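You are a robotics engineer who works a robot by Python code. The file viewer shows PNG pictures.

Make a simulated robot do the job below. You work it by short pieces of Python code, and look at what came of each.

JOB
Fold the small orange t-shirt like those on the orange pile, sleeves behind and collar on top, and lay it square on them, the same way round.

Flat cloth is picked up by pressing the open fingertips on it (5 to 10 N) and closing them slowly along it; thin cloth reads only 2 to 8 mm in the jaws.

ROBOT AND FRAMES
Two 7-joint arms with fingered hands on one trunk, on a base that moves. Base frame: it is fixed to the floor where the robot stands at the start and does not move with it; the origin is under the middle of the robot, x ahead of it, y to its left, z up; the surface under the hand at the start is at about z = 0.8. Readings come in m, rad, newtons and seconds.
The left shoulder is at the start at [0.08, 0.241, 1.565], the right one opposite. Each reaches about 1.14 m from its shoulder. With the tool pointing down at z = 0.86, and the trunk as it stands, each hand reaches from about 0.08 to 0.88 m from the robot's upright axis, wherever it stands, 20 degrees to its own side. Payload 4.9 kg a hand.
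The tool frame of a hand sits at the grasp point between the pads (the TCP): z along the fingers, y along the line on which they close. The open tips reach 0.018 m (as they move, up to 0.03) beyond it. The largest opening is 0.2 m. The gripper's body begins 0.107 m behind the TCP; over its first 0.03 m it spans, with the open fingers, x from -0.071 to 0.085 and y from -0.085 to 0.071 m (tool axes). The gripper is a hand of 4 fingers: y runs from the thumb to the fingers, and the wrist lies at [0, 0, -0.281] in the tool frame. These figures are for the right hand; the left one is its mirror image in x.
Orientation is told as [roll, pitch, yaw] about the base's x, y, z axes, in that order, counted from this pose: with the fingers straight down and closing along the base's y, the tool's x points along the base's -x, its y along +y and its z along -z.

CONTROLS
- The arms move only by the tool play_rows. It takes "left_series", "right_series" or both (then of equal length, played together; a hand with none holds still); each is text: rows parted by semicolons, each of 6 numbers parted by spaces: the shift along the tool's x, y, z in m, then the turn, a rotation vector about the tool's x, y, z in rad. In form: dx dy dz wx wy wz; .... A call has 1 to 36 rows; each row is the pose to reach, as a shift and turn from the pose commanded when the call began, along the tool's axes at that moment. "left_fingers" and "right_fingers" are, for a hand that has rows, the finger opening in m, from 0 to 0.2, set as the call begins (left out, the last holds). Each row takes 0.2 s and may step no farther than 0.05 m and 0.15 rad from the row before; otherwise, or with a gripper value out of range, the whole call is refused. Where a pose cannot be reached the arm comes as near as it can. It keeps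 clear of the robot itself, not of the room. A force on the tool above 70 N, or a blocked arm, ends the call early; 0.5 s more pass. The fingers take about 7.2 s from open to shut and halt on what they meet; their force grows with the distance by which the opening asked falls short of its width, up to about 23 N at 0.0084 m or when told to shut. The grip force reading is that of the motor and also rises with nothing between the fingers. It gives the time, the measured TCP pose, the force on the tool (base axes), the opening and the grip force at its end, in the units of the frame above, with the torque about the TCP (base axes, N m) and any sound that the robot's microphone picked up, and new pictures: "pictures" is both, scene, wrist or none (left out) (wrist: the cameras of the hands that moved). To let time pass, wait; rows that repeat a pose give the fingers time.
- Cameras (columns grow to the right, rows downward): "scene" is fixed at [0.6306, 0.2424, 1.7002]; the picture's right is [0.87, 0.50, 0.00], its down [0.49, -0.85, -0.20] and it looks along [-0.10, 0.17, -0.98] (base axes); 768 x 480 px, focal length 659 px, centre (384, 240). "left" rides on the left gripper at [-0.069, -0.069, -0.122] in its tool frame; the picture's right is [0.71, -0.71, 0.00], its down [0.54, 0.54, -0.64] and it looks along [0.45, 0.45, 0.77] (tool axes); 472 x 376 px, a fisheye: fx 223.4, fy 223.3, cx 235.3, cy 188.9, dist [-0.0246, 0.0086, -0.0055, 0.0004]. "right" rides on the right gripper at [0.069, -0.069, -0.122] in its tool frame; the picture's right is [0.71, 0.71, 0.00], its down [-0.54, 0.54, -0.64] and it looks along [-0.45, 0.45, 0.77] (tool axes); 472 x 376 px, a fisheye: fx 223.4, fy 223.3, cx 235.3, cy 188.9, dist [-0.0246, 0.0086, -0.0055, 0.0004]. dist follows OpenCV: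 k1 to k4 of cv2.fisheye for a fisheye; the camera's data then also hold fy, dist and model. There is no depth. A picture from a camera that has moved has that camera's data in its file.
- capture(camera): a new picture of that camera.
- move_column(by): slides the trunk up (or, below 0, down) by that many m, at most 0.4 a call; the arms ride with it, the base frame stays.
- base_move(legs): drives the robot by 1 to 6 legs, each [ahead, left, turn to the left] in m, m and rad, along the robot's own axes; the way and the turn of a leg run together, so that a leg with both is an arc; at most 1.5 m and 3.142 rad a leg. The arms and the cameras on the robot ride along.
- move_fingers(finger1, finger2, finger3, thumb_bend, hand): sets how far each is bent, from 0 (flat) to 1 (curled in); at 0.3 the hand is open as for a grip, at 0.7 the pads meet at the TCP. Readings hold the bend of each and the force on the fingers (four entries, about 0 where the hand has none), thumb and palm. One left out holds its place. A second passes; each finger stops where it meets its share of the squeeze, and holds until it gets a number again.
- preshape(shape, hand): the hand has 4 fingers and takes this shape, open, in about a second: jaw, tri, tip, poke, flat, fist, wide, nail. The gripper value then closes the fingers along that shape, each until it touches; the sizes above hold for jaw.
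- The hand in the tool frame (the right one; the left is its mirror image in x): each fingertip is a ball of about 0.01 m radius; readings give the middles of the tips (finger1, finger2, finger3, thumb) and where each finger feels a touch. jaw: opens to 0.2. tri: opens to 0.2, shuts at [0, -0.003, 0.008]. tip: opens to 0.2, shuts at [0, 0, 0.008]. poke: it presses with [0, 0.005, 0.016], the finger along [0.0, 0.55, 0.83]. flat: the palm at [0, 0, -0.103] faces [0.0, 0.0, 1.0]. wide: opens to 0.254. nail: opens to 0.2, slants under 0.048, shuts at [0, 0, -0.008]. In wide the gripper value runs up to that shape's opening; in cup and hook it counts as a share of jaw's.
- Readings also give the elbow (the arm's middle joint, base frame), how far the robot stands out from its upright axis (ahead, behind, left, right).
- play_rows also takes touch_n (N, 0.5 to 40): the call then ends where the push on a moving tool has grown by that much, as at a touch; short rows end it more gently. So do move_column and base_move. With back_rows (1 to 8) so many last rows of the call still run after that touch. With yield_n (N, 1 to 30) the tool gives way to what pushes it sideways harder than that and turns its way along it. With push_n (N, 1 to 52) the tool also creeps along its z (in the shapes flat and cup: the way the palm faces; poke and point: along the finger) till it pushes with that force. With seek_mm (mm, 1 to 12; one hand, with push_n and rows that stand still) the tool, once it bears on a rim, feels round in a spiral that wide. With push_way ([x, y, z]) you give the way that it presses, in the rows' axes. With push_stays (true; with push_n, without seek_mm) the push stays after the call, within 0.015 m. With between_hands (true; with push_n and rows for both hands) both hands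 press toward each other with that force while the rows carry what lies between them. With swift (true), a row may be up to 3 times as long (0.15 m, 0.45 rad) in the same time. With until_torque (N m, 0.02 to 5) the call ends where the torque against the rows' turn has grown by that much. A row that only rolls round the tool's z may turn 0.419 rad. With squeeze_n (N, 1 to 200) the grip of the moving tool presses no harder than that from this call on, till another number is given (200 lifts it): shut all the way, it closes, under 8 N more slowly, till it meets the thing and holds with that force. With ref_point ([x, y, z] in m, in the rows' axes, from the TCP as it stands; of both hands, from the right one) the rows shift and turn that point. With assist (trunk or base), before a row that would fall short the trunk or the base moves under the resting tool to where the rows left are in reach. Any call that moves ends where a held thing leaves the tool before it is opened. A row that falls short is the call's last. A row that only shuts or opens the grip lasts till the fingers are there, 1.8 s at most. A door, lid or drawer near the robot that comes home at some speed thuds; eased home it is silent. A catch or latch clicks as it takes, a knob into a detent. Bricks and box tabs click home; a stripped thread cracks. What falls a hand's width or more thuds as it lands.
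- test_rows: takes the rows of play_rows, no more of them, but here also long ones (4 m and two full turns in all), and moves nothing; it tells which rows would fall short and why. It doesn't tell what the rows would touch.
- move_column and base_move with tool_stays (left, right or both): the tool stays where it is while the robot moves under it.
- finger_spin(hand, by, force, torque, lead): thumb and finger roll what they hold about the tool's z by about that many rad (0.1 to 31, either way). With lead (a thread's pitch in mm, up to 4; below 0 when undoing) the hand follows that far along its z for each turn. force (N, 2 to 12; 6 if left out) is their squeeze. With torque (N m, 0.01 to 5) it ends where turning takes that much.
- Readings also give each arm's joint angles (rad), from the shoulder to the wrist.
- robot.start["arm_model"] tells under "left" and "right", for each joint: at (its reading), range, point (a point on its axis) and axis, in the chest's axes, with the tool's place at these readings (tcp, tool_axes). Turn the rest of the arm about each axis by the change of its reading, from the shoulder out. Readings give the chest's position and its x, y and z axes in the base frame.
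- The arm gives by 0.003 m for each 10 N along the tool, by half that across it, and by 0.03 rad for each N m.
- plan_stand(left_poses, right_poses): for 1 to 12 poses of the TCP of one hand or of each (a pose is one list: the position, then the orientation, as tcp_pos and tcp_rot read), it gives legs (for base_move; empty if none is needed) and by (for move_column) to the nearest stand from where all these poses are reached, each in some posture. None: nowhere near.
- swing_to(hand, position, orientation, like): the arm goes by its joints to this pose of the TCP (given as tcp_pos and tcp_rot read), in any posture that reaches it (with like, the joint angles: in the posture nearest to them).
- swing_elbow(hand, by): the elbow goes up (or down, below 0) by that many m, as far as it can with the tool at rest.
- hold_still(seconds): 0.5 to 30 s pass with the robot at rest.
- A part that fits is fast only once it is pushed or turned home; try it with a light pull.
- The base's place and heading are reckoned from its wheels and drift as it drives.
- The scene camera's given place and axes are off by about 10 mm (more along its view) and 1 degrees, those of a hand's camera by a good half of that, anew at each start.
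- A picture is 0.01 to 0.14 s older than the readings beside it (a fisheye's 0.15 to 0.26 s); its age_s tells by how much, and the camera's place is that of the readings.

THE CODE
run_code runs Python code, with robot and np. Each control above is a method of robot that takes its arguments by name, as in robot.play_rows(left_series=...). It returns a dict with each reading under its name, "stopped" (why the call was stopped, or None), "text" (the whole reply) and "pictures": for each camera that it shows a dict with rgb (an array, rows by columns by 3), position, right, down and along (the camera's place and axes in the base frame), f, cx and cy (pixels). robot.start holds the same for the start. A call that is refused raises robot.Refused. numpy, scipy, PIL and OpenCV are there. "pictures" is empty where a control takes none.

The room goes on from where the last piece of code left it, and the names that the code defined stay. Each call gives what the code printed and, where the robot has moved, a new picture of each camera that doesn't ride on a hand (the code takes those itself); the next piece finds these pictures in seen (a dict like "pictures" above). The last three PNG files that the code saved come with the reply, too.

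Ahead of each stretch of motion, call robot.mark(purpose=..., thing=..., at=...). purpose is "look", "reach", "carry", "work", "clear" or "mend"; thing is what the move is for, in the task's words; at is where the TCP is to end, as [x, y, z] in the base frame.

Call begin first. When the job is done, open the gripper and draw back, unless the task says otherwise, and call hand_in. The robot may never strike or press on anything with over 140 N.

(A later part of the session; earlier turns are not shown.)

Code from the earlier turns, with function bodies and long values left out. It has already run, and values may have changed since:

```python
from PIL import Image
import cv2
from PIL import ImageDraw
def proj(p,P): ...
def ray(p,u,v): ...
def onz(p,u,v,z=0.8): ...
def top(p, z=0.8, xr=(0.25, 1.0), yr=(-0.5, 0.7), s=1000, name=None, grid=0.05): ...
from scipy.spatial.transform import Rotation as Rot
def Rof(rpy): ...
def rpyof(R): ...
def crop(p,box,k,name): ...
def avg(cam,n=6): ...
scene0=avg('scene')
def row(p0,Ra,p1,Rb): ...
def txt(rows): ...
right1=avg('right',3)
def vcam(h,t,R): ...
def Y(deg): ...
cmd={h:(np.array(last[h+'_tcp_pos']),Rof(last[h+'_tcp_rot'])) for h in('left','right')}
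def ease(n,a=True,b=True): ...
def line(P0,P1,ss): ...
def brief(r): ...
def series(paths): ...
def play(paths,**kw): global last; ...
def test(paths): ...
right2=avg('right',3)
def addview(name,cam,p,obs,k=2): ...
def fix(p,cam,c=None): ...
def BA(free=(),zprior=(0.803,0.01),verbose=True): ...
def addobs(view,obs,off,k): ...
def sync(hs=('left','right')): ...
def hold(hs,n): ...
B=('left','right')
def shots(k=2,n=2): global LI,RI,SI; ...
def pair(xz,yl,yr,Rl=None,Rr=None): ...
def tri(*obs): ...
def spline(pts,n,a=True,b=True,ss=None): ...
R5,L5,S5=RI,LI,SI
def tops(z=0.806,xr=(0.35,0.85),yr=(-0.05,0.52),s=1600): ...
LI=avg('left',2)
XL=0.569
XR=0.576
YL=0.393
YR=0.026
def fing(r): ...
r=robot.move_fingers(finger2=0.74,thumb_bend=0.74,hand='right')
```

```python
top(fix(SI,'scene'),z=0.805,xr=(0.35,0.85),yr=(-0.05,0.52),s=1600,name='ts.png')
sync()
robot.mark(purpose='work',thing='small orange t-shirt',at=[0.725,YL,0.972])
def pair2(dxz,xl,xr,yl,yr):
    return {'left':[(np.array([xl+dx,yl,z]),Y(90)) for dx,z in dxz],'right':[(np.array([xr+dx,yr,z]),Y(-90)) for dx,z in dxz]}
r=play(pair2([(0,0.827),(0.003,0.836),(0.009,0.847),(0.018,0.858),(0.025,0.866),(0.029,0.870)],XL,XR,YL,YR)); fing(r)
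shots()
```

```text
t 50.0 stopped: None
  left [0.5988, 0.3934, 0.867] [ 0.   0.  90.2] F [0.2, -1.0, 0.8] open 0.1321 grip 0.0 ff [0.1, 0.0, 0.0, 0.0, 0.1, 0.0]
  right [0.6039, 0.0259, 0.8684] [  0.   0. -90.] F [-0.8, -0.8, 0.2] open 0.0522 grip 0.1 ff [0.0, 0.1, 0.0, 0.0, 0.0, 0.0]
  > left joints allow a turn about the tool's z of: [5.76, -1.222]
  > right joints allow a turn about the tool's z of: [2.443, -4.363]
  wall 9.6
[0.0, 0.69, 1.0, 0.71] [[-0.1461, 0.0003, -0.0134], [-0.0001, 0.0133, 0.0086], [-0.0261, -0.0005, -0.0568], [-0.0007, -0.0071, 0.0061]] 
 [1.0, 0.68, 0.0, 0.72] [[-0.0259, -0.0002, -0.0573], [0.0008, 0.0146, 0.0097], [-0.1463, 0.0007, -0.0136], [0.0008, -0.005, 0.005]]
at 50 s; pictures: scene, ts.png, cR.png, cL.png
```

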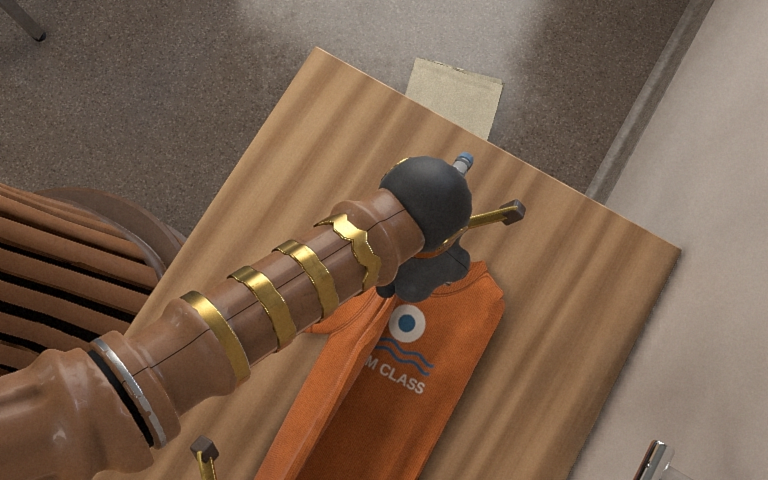

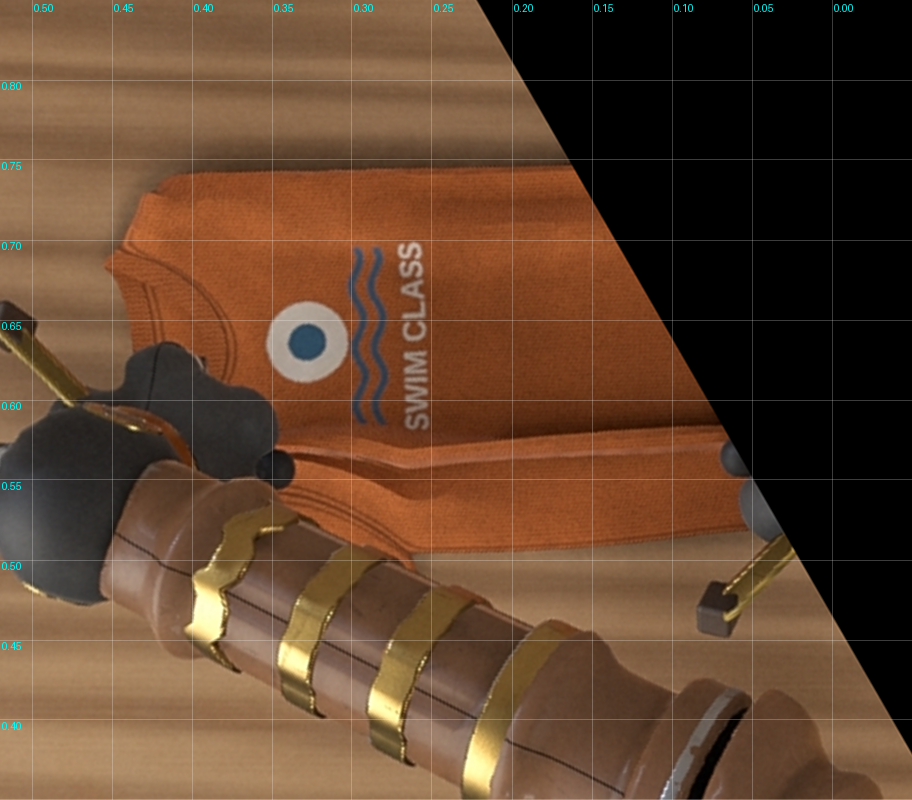

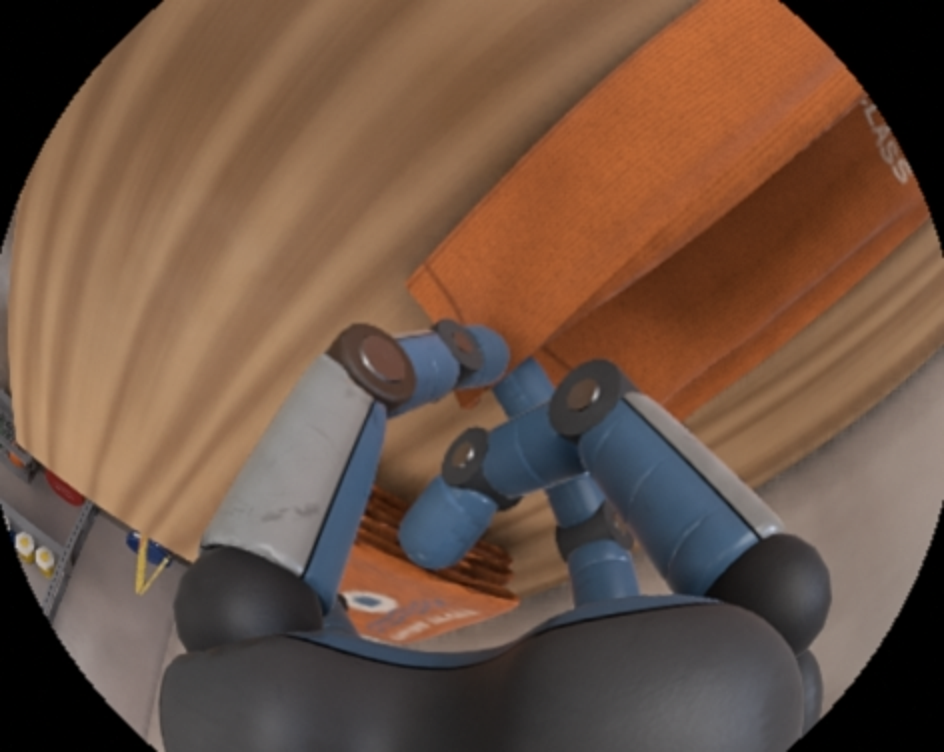

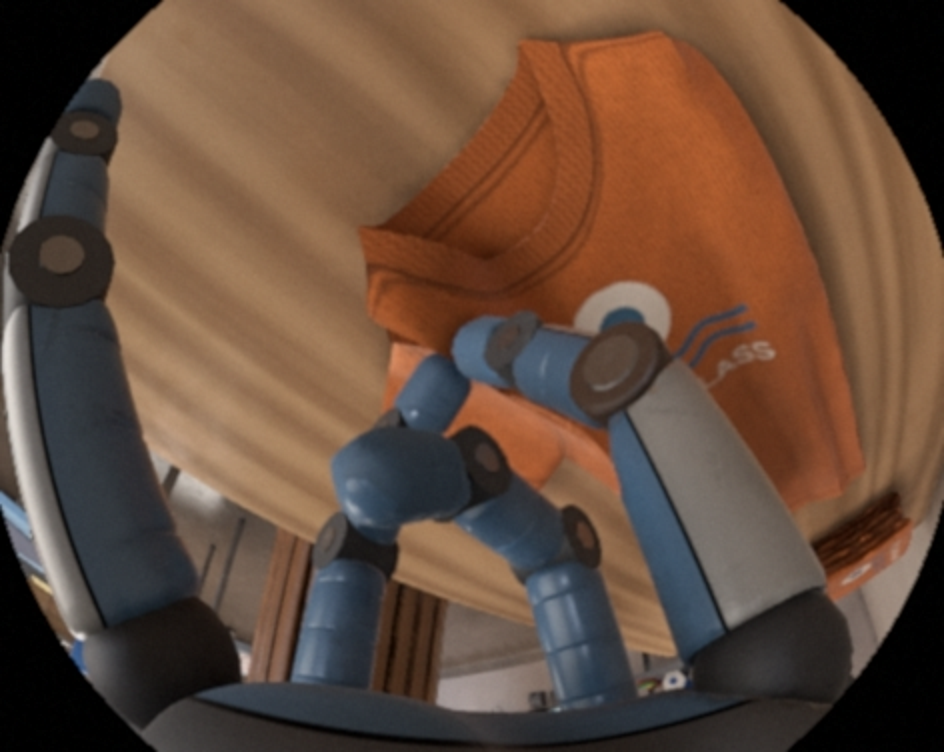

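```python
def wall(p,x=0.915,yr=(-0.6,0.7),zr=(0.75,1.45),s=700):
    H=int((zr[1]-zr[0])*s); W=int((yr[1]-yr[0])*s)
    Z=zr[1]-(np.arange(H)+.5)/s; Yy=yr[1]-(np.arange(W)+.5)/s
    P=np.stack(np.broadcast_arrays(x,Yy[None,:],Z[:,None]),-1); uv=proj(p,P).astype(np.float32)
    im=Image.fromarray(cv2.remap(np.ascontiguousarray(p['rgb']),uv[...,0],uv[...,1],cv2.INTER_CUBIC)); d=ImageDraw.Draw(im,'RGBA')
    for z in np.arange(0.8,zr[1],0.1): r_=(zr[1]-z)*s; d.line([(0,r_),(W,r_)],fill=(255,255,255,60)); d.text((2,r_),f'{z:.1f}',fill=(0,255,255,255))
    for y in np.arange(-0.5,yr[1],0.1): c=(yr[1]-y)*s; d.line([(c,0),(c,H)],fill=(255,255,255,60)); d.text((c+2,2),f'{y:.1f}',fill=(0,255,255,255))
    return im
W=Image.new('RGB',(1820,980))
for i,(p,c) in enumerate([(scene0,'scene'),(right2,'right'),(right1,'right'),(R5,'right')]): W.paste(wall(fix(p,c)),(910*(i%2),490*(i//2)))
W.save('w.png')
crop(scene0,(600,400,720,480),8,'c1.png')
q=fix(scene0,'scene'); print([onz(q,657,445,z).round(3).tolist() for z in(1.0,1.05,1.1,1.15,1.2)])
```

```text
[[0.915, 0.331, 1.0], [0.894, 0.325, 1.05], [0.874, 0.318, 1.1], [0.853, 0.312, 1.15], [0.832, 0.306, 1.2]]
at 50 s; pictures: w.png, c1.png
```

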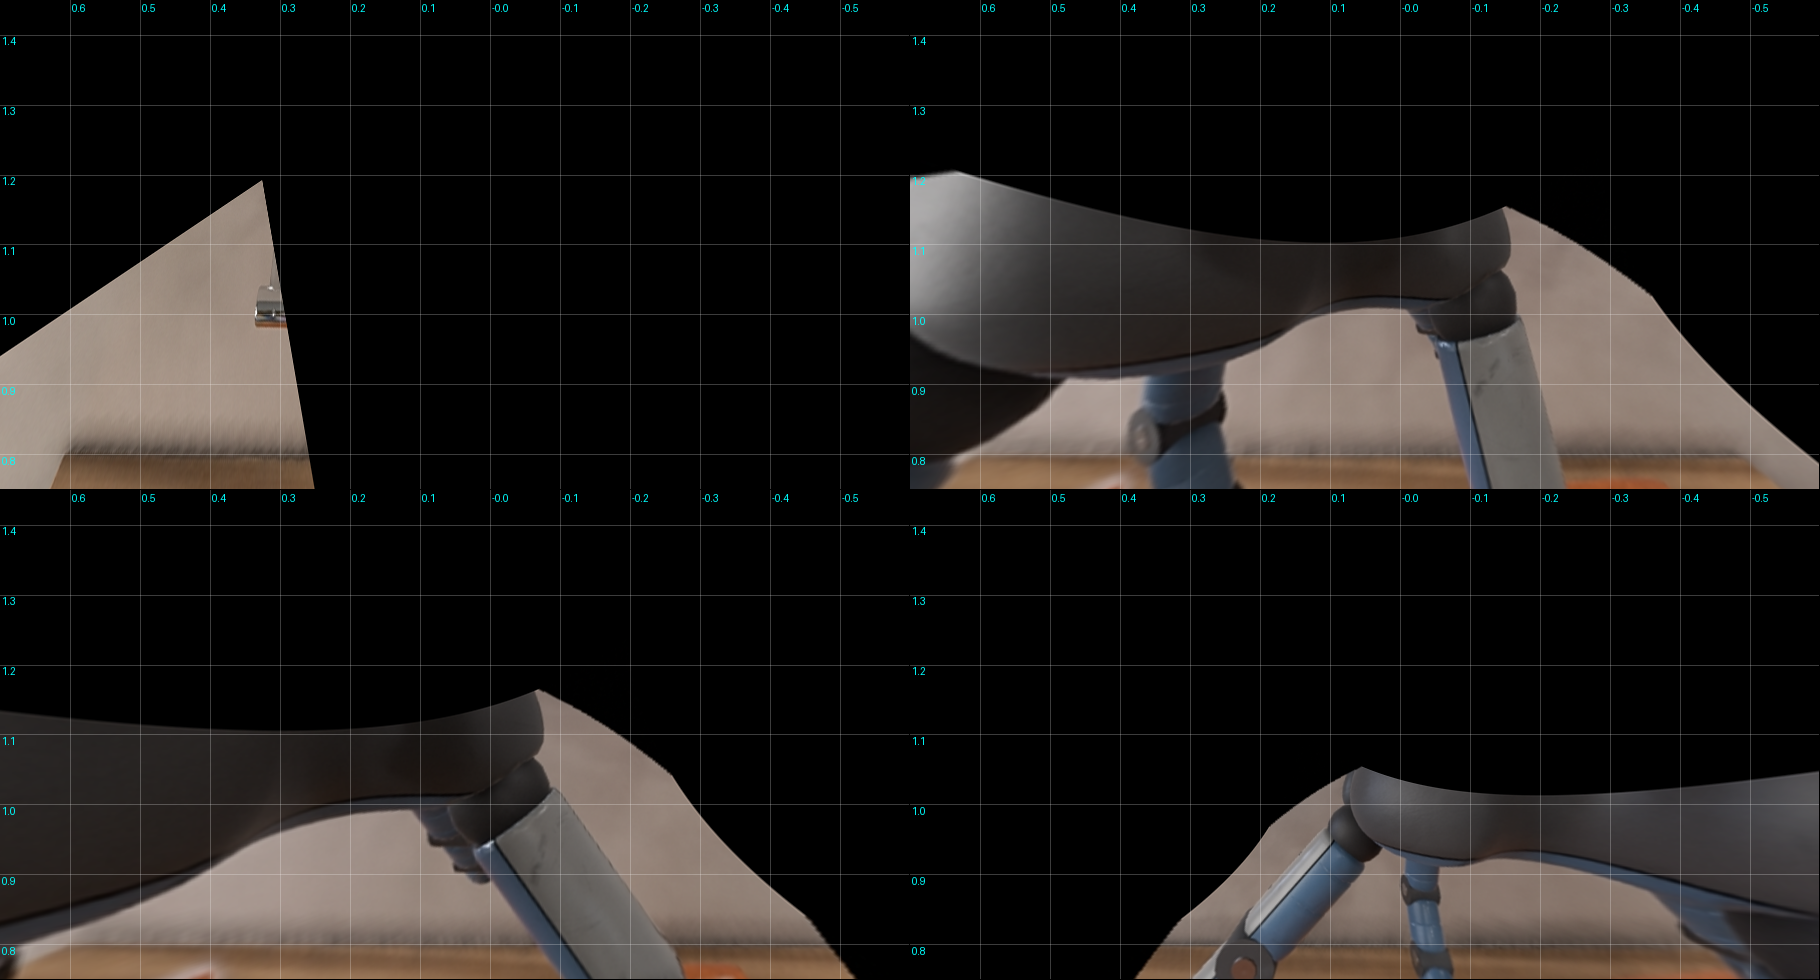

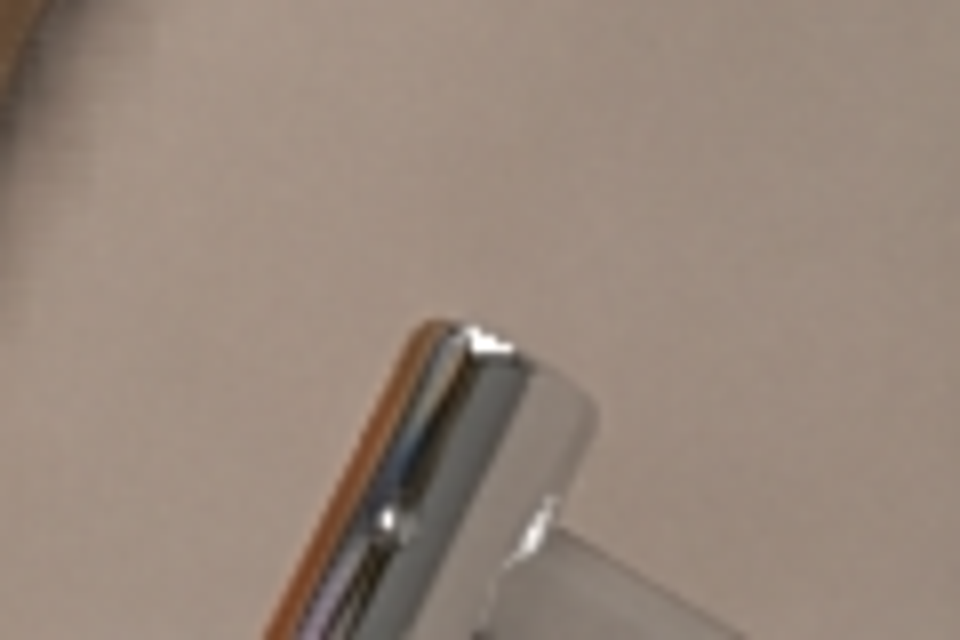

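```python
def tilt(deg,R): return Rot.from_euler('y',-np.radians(deg)).as_matrix()@R
sync()
n=14
P={'left':line(cmd['left'],([0.745,YL,0.970],tilt(20,Y(90))),ease(n)),'right':line(cmd['right'],([0.75,YR,0.970],tilt(20,Y(-90))),ease(n))}
t=test(P)
if 'every row is in reach' in t['text']:
    r=play(P); fing(r); shots()
```

```text
every row is in reach
left fingertips at the last pose, as now bent (base frame): [[0.741, 0.539, 0.982], [0.735, 0.393, 0.958], [0.725, 0.419, 1.023], [0.754, 0.393, 0.967]]
right fingertips at the last pose, as now bent (base frame): [[0.731, 0.0, 1.023], [0.768, 0.027, 0.966], [0.746, -0.12, 0.981], [0.747, 0.026, 0.963]]
t 53.1 stopped: None
  left [0.7456, 0.3933, 0.9695] [-19.7   0.1  90.2] F [0.7, 0.2, 0.1] open 0.1321 grip 0.0 ff [0.0, 0.0, 0.1, 0.1, 0.0, 0.0]
  right [0.7509, 0.0261, 0.9698] [ 20.2  -0.1 -89.9] F [-0.8, 0.1, -1.0] open 0.0522 grip 0.1 ff [0.0, 0.1, 0.0, 0.1, 0.0, 0.1]
  > left joints allow a turn about the tool's z of: [5.76, -1.571]
  > right joints allow a turn about the tool's z of: [2.443, -4.712]
  wall 15.0
[0.0, 0.69, 1.0, 0.7] [[-0.1461, 0.0003, -0.0134], [-0.0001, 0.0133, 0.0086], [-0.0261, -0.0005, -0.0568], [-0.0007, -0.0071, 0.0061]] 
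 [1.0, 0.68, 0.0, 0.72] [[-0.0259, -0.0002, -0.0573], [0.0, 0.0151, 0.0095], [-0.1463, 0.0007, -0.0136], [0.0007, -0.0047, 0.0049]]
at 54 s; pictures: scene, cR.png, cL.png
```

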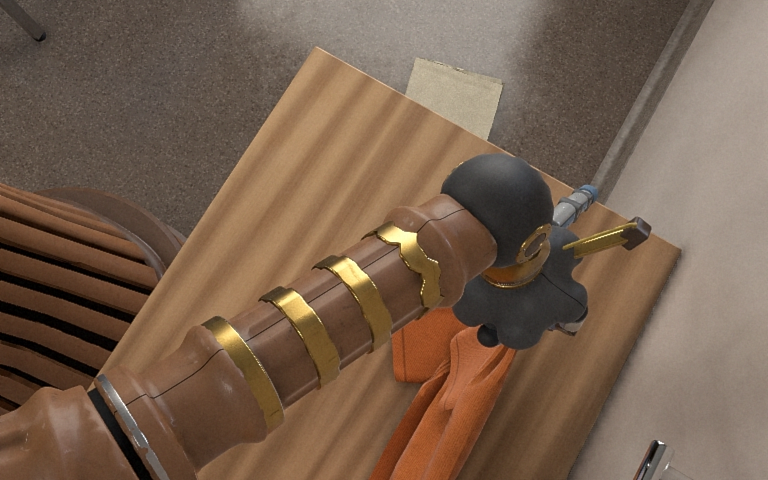

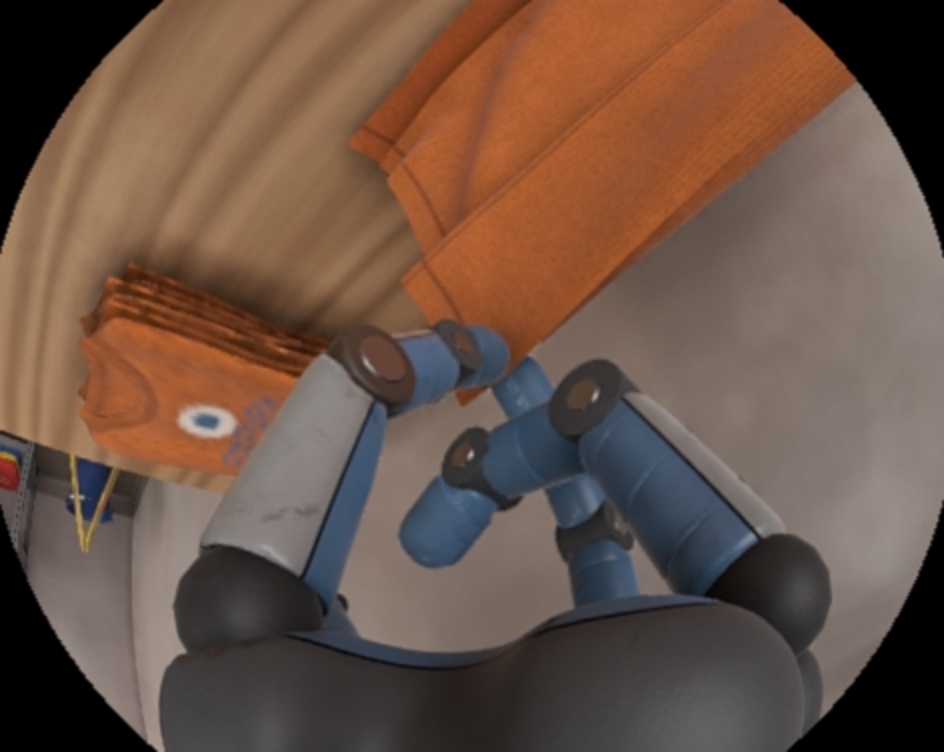

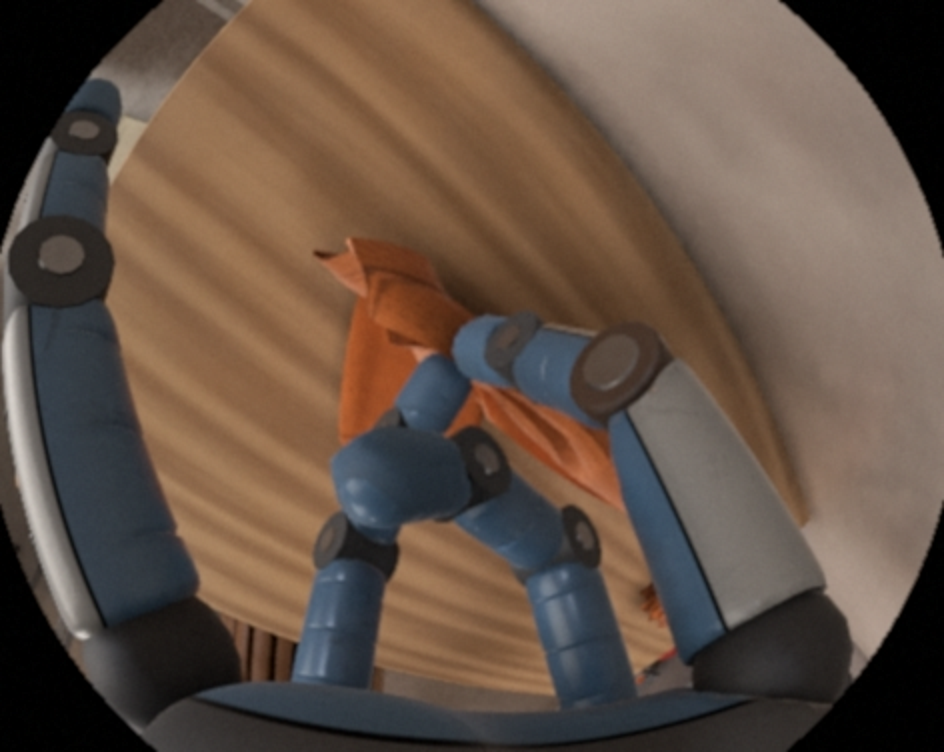

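```python
shots(n=6)
crop(SI,(350,280,550,480),5,'cS.png'); crop(LI,(140,100,330,270),5,'cL.png'); crop(RI,(160,0,440,220),4,'cR.png')
qL=fix(LI,'left'); qS=fix(SI,'scene'); qR=fix(RI,'right')
print('first sleeve cuffB',onz(qS,396,381,0.803),'flap hem corner',onz(qR,349/2,145/2,0.803),'cuffT',onz(qL,340/2,442/2,0.803))
```

```text
first sleeve cuffB [0.66245104 0.25535626 0.803     ] flap hem corner [0.70540649 0.01219809 0.803     ] cuffT [0.60914277 0.3504106  0.803     ]
at 54 s; pictures: cS.png, cL.png, cR.png
```

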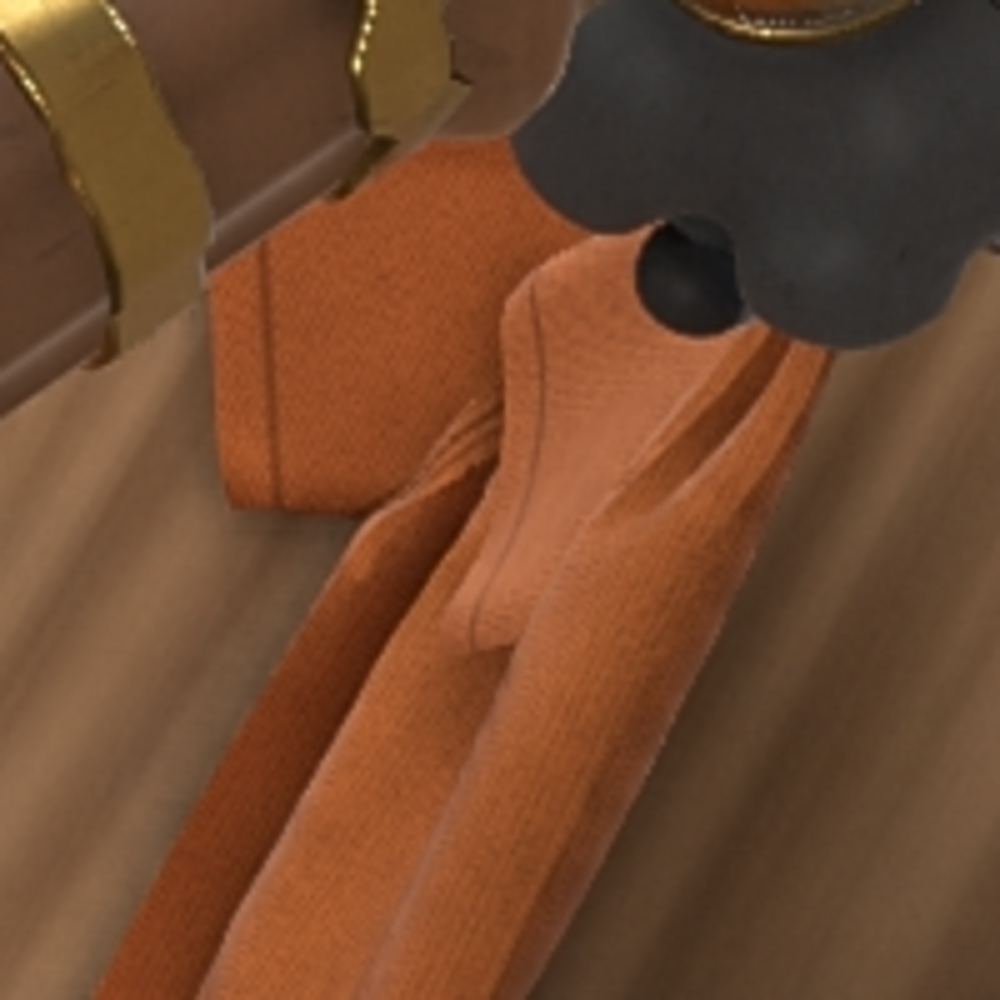

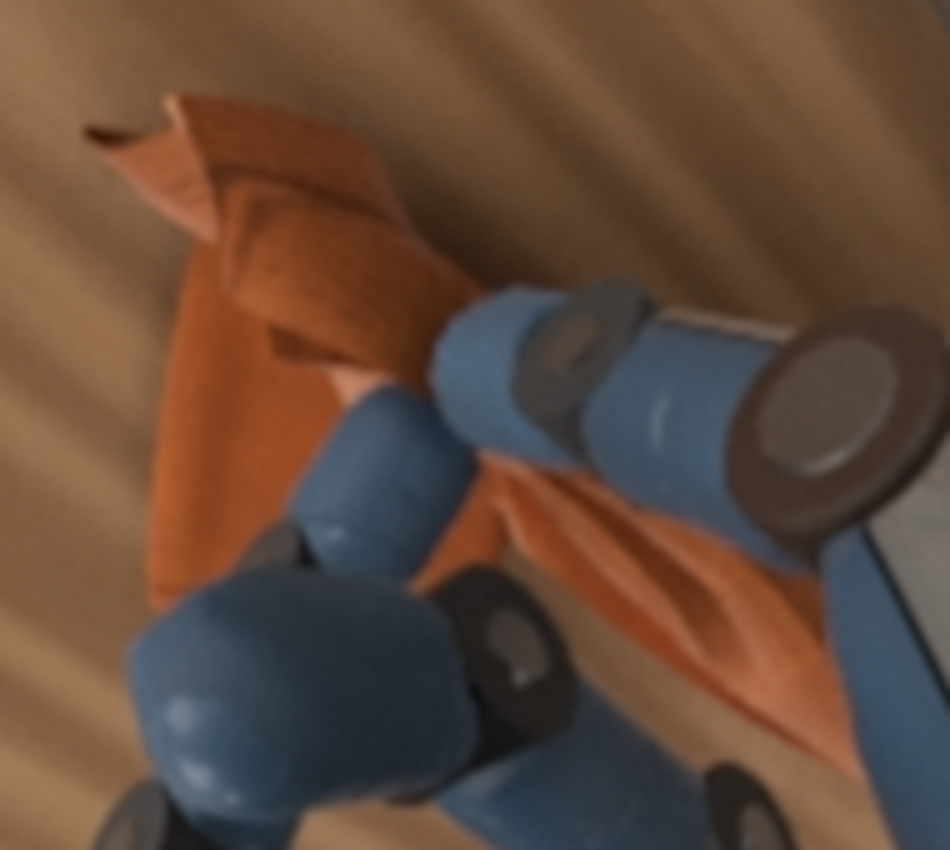

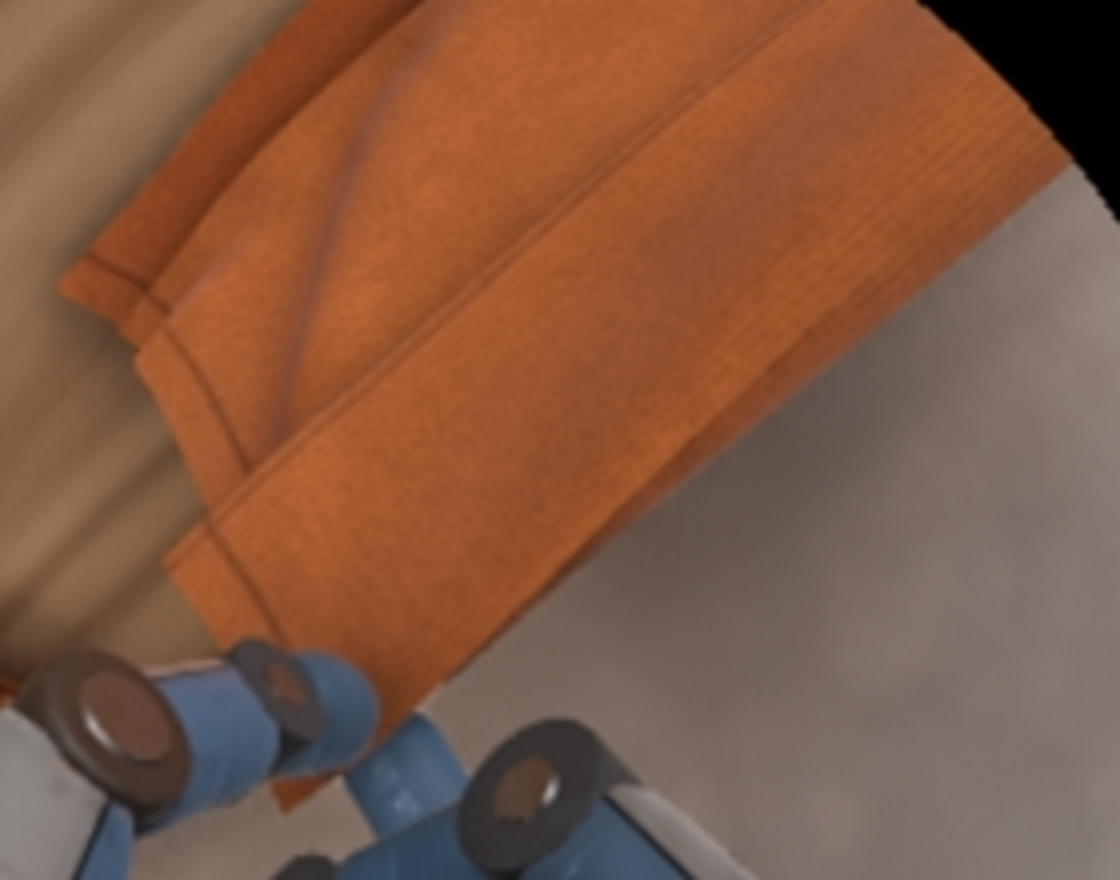

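```python
for uv in [(451,343),(438,404),(392,475)]:
    print('S',uv,[onz(qS,*uv,z=z).round(3).tolist() for z in(0.81,0.83,0.86,0.89)])
n=6
P={'left':line(cmd['left'],([0.772,YL,0.992],tilt(25,Y(90))),ease(n)),'right':line(cmd['right'],([0.775,YR,0.992],tilt(25,Y(-90))),ease(n))}
r=play(P); shots(n=4)
crop(SI,(350,280,570,480),5,'cS.png')
qL=fix(LI,'left'); qS=fix(SI,'scene'); qR=fix(RI,'right')
```

```text
S (451, 343) [[0.701, 0.334, 0.81], [0.699, 0.332, 0.83], [0.697, 0.329, 0.86], [0.694, 0.326, 0.89]]
S (438, 404) [[0.724, 0.257, 0.81], [0.722, 0.257, 0.83], [0.719, 0.257, 0.86], [0.715, 0.256, 0.89]]
S (392, 475) [[0.716, 0.152, 0.81], [0.714, 0.154, 0.83], [0.711, 0.157, 0.86], [0.708, 0.16, 0.89]]
t 55.5 stopped: None
  left [0.7724, 0.3929, 0.9916] [-24.9  -0.2  90.1] F [0.7, 0.1, -0.4] open 0.1321 grip 0.2 ff [0.1, 0.0, 0.0, 0.0, 0.1, 0.1]
  right [0.7754, 0.0263, 0.9915] [ 24.9   0.  -90. ] F [-1.1, -1.3, 1.7] open 0.0522 grip 0.1 ff [0.1, 0.0, 0.0, 0.1, 0.1, 0.0]
  > left joints allow a turn about the tool's z of: [5.76, -1.745]
  > right joints allow a turn about the tool's z of: [2.443, -4.712]
  wall 6.4
at 56 s; pictures: scene, cR.png, cL.png, cS.png
```

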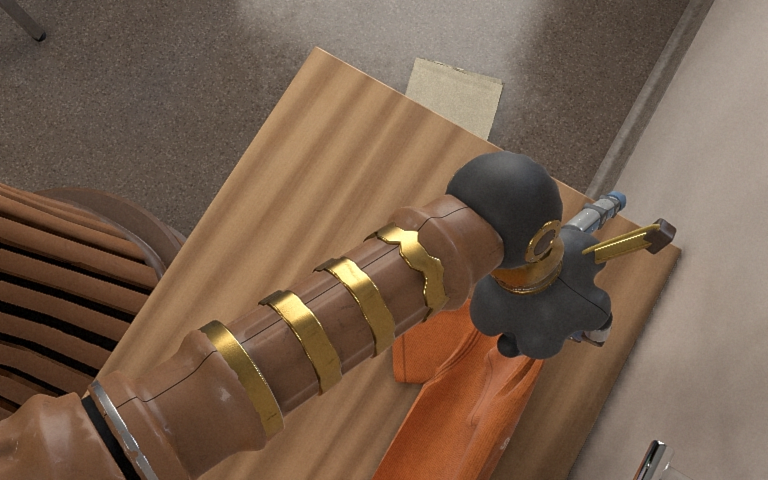

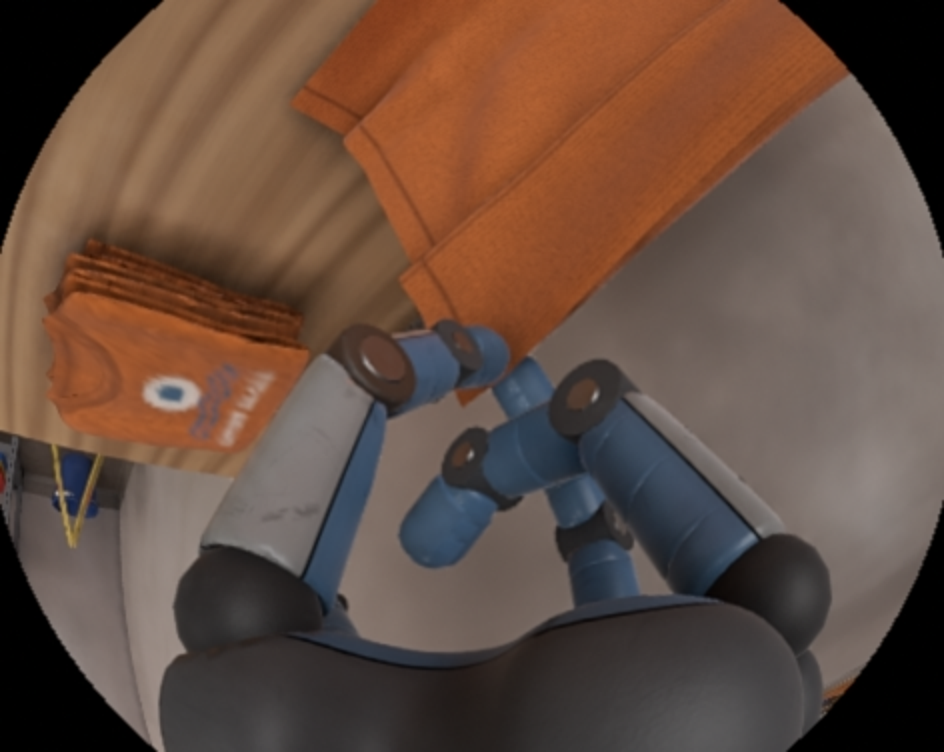

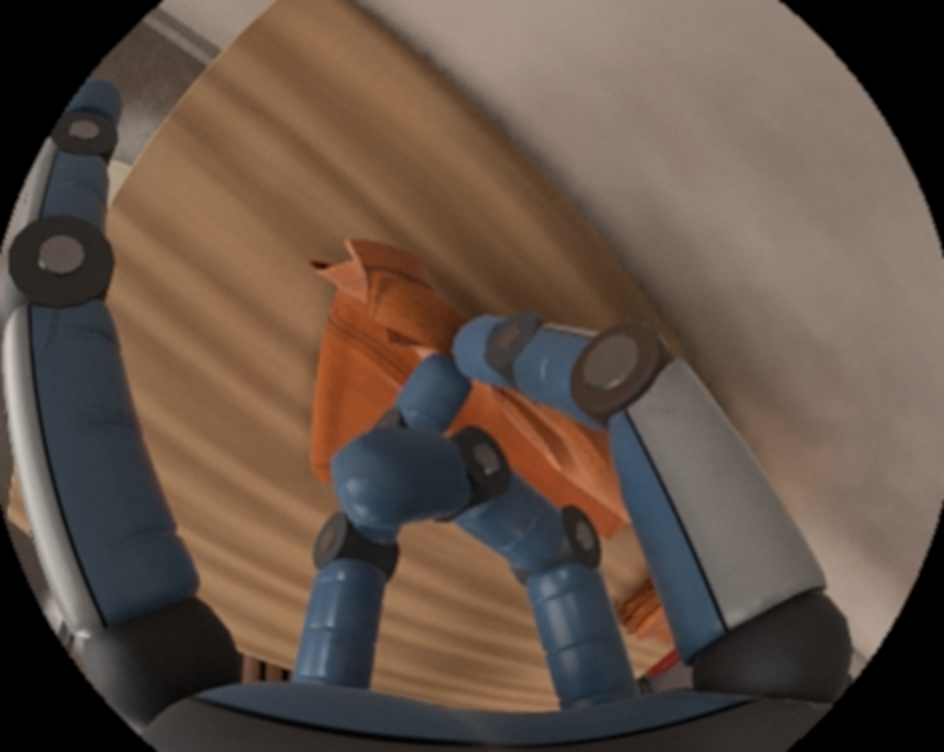

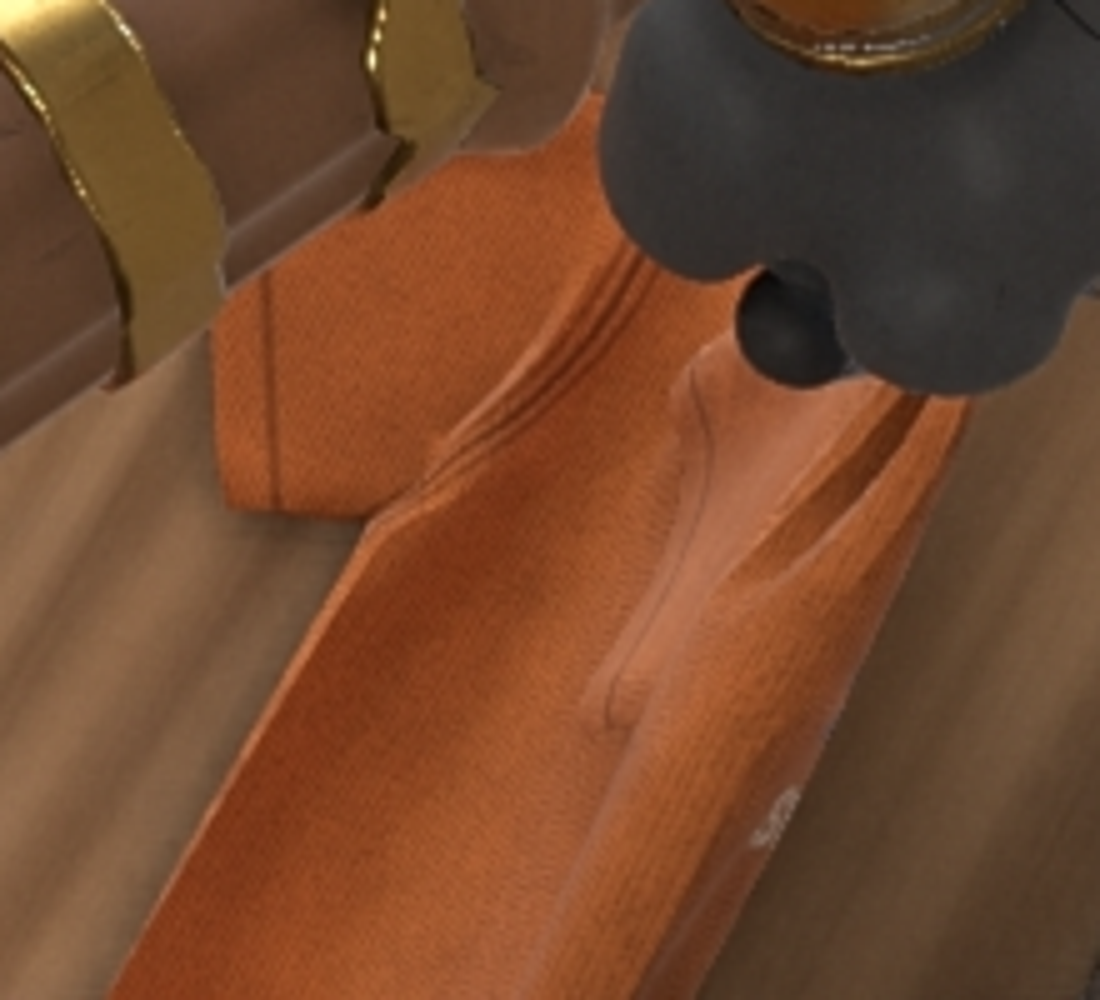

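```python
n=22
xz=spline([(0.772,0.992),(0.763,0.977),(0.743,0.965),(0.71,0.951),(0.675,0.926),(0.645,0.895),(0.62,0.863),(0.602,0.838)],n)
tl=np.linspace(25,15,n+1)[1:]
P={'left':[(np.array([x,YL,z]),tilt(a,Y(90))) for (x,z),a in zip(xz,tl)],'right':[(np.array([x+0.003,YR,z]),tilt(a,Y(-90))) for (x,z),a in zip(xz,tl)]}
t=test(P)
if 'every row is in reach' in t['text']:
    robot.mark(purpose='work',thing='small orange t-shirt',at=[0.602,YL,0.838])
    r=play(P); fing(r); shots(n=3)
    top(fix(SI,'scene'),z=0.81,xr=(0.35,0.85),yr=(-0.05,0.52),s=1600,name='ts.png')
```

```text
every row is in reach
left fingertips at the last pose, as now bent (base frame): [[0.599, 0.539, 0.85], [0.591, 0.393, 0.827], [0.587, 0.419, 0.893], [0.61, 0.393, 0.834]]
right fingertips at the last pose, as now bent (base frame): [[0.591, 0.0, 0.892], [0.622, 0.026, 0.832], [0.602, -0.12, 0.85], [0.603, 0.026, 0.831]]
t 60.9 stopped: None
  left [0.6015, 0.3933, 0.8377] [-14.8  -0.1  90. ] F [0.7, 0.1, 0.7] open 0.1321 grip 0.0 ff [0.0, 0.1, 0.1, 0.1, 0.1, 0.1]
  right [0.6047, 0.0259, 0.8376] [ 15.1  -0.1 -89.8] F [1.4, -1.8, 2.4] open 0.0522 grip 0.0 ff [0.1, 0.1, 0.1, 0.0, 0.1, 0.1]
  > left joints allow a turn about the tool's z of: [5.76, -1.745]
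  > right joints allow a turn about the tool's z of: [2.269, -5.061]
  wall 20.6
[0.0, 0.69, 1.0, 0.7] [[-0.1461, 0.0003, -0.0134], [-0.0001, 0.0133, 0.0086], [-0.0261, -0.0005, -0.0568], [-0.0007, -0.0071, 0.0061]] 
 [1.0, 0.68, 0.0, 0.72] [[-0.0259, -0.0002, -0.0573], [0.0, 0.0151, 0.0095], [-0.1463, 0.0007, -0.0136], [-0.0001, -0.0056, 0.0052]]
at 61 s; pictures: scene, cR.png, cL.png, ts.png
```

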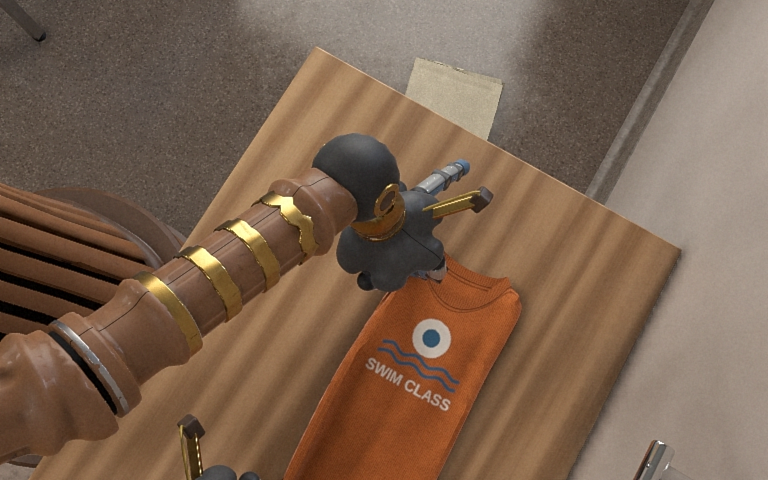

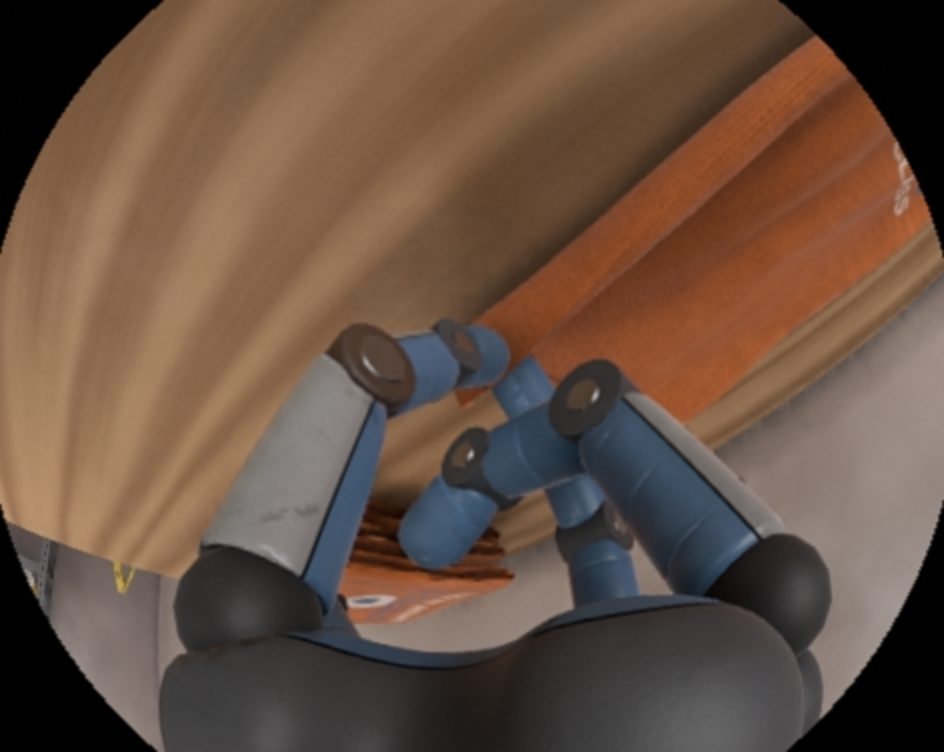

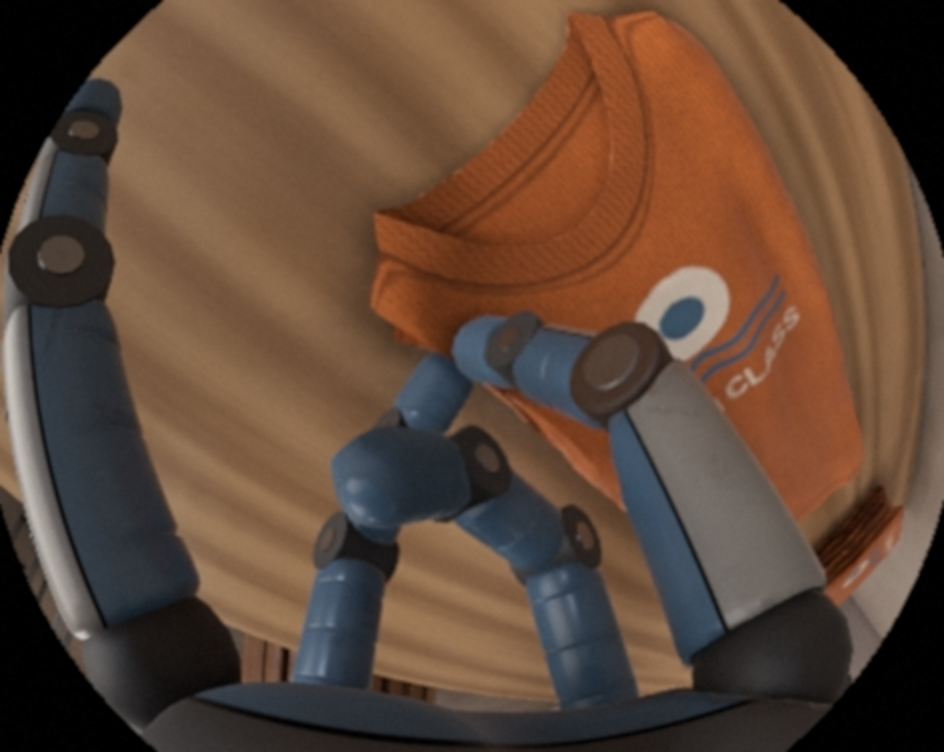

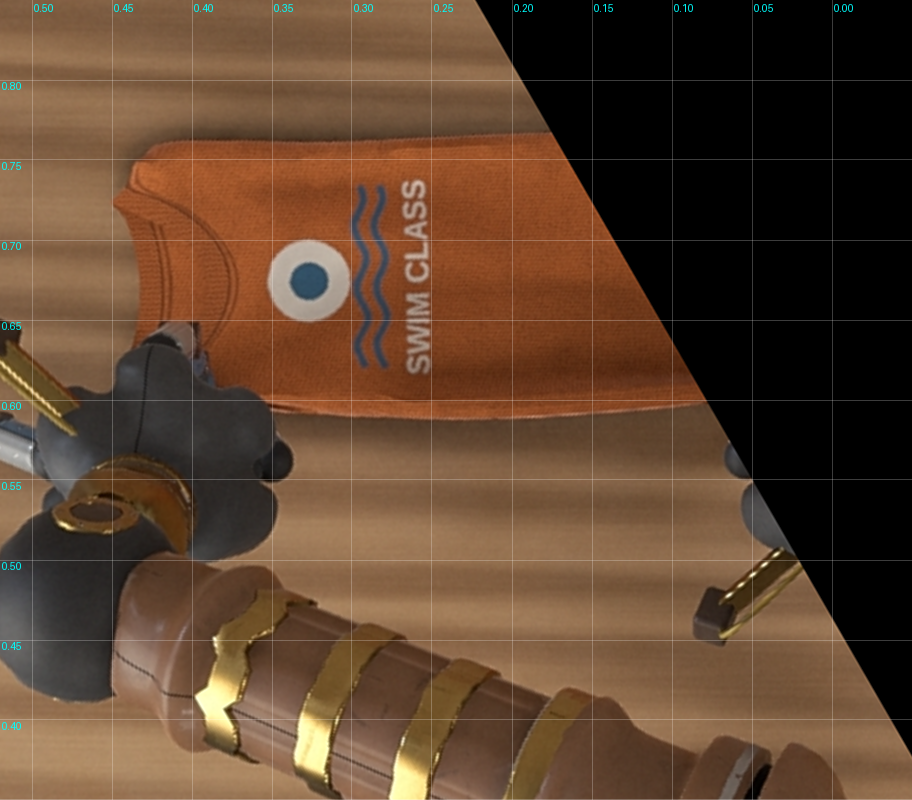

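```python
r=play({'left':line(cmd['left'],([0.594,YL,0.834],tilt(15,Y(90))),ease(3)),'right':line(cmd['right'],([0.597,YR,0.834],tilt(15,Y(-90))),ease(3))})
robot.mark(purpose='clear',thing='small orange t-shirt',at=[0.585,YL,0.90])
r=robot.move_fingers(finger2=0.6,thumb_bend=0.6,hand='left'); last=r
r=robot.move_fingers(finger2=0.6,thumb_bend=0.6,hand='right'); last=r; brief(r); fing(r)
r=play({'left':line(cmd['left'],([0.582,YL,0.905],tilt(10,Y(90))),ease(7)),'right':line(cmd['right'],([0.585,YR,0.905],tilt(10,Y(-90))),ease(7))})
fing(r); shots(n=3)
top(fix(SI,'scene'),z=0.81,xr=(0.35,0.85),yr=(-0.05,0.52),s=1600,name='ts.png')
```

```text
t 62.2 stopped: None
  left [0.5939, 0.3935, 0.8329] [-14.8  -0.1  90.1] F [1.9, -0.1, 0.0] open 0.1321 grip 0.0 ff [0.0, 0.0, 0.0, 0.1, 0.0, 0.0]
  right [0.5975, 0.0262, 0.8334] [ 15.1  -0.1 -89.8] F [0.1, -3.2, 0.9] open 0.0522 grip 0.0 ff [0.0, 0.1, 0.0, 0.0, 0.1, 0.1]
  > left joints allow a turn about the tool's z of: [5.76, -1.745]
  > right joints allow a turn about the tool's z of: [2.269, -5.061]
  wall 6.1
t 64.9 stopped: None
  left [0.5939, 0.3934, 0.833] [-14.8  -0.1  90.1] F [1.8, 0.0, 0.0] open 0.1362 grip 0.1 ff [0.0, 0.0, 0.0, 0.0, 0.0, 0.0]
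  right [0.5968, 0.0258, 0.8336] [ 15.1  -0.1 -89.8] F [-0.8, -2.7, 1.3] open 0.0622 grip 0.1 ff [0.0, 0.1, 0.0, 0.1, 0.0, 0.0]
[0.0, 0.6, 1.0, 0.6] [[-0.1461, 0.0003, -0.0134], [0.0006, 0.0346, 0.0077], [-0.0261, -0.0005, -0.0568], [0.0003, -0.0347, 0.0079]] 
 [1.0, 0.61, 0.0, 0.61] [[-0.0259, -0.0002, -0.0573], [-0.0001, 0.0333, 0.0074], [-0.1463, 0.0007, -0.0136], [-0.0007, -0.033, 0.0082]]
t 66.6 stopped: None
  left [0.5815, 0.393, 0.9051] [-10.2   0.   90.1] F [0.9, -0.5, 0.5] open 0.1362 grip 0.1 ff [0.0, 0.0, 0.0, 0.0, 0.0, 0.0]
  right [0.5858, 0.026, 0.905] [ 10.4   0.1 -89.8] F [0.4, -1.3, 0.1] open 0.0633 grip 0.0 ff [0.1, 0.0, 0.0, 0.0, 0.0, 0.1]
  > left joints allow a turn about the tool's z of: [5.76, -1.745]
  > right joints allow a turn about the tool's z of: [2.269, -4.887]
  wall 1.2
[0.0, 0.6, 1.0, 0.6] [[-0.1461, 0.0003, -0.0134], [0.0006, 0.0346, 0.0077], [-0.0261, -0.0005, -0.0568], [0.0003, -0.0347, 0.0079]] 
 [1.0, 0.6, 0.0, 0.6] [[-0.0259, -0.0002, -0.0573], [-0.0002, 0.0339, 0.009], [-0.1463, 0.0007, -0.0136], [0.0, -0.0351, 0.0077]]
at 67 s; pictures: scene, cR.png, cL.png, ts.png
```

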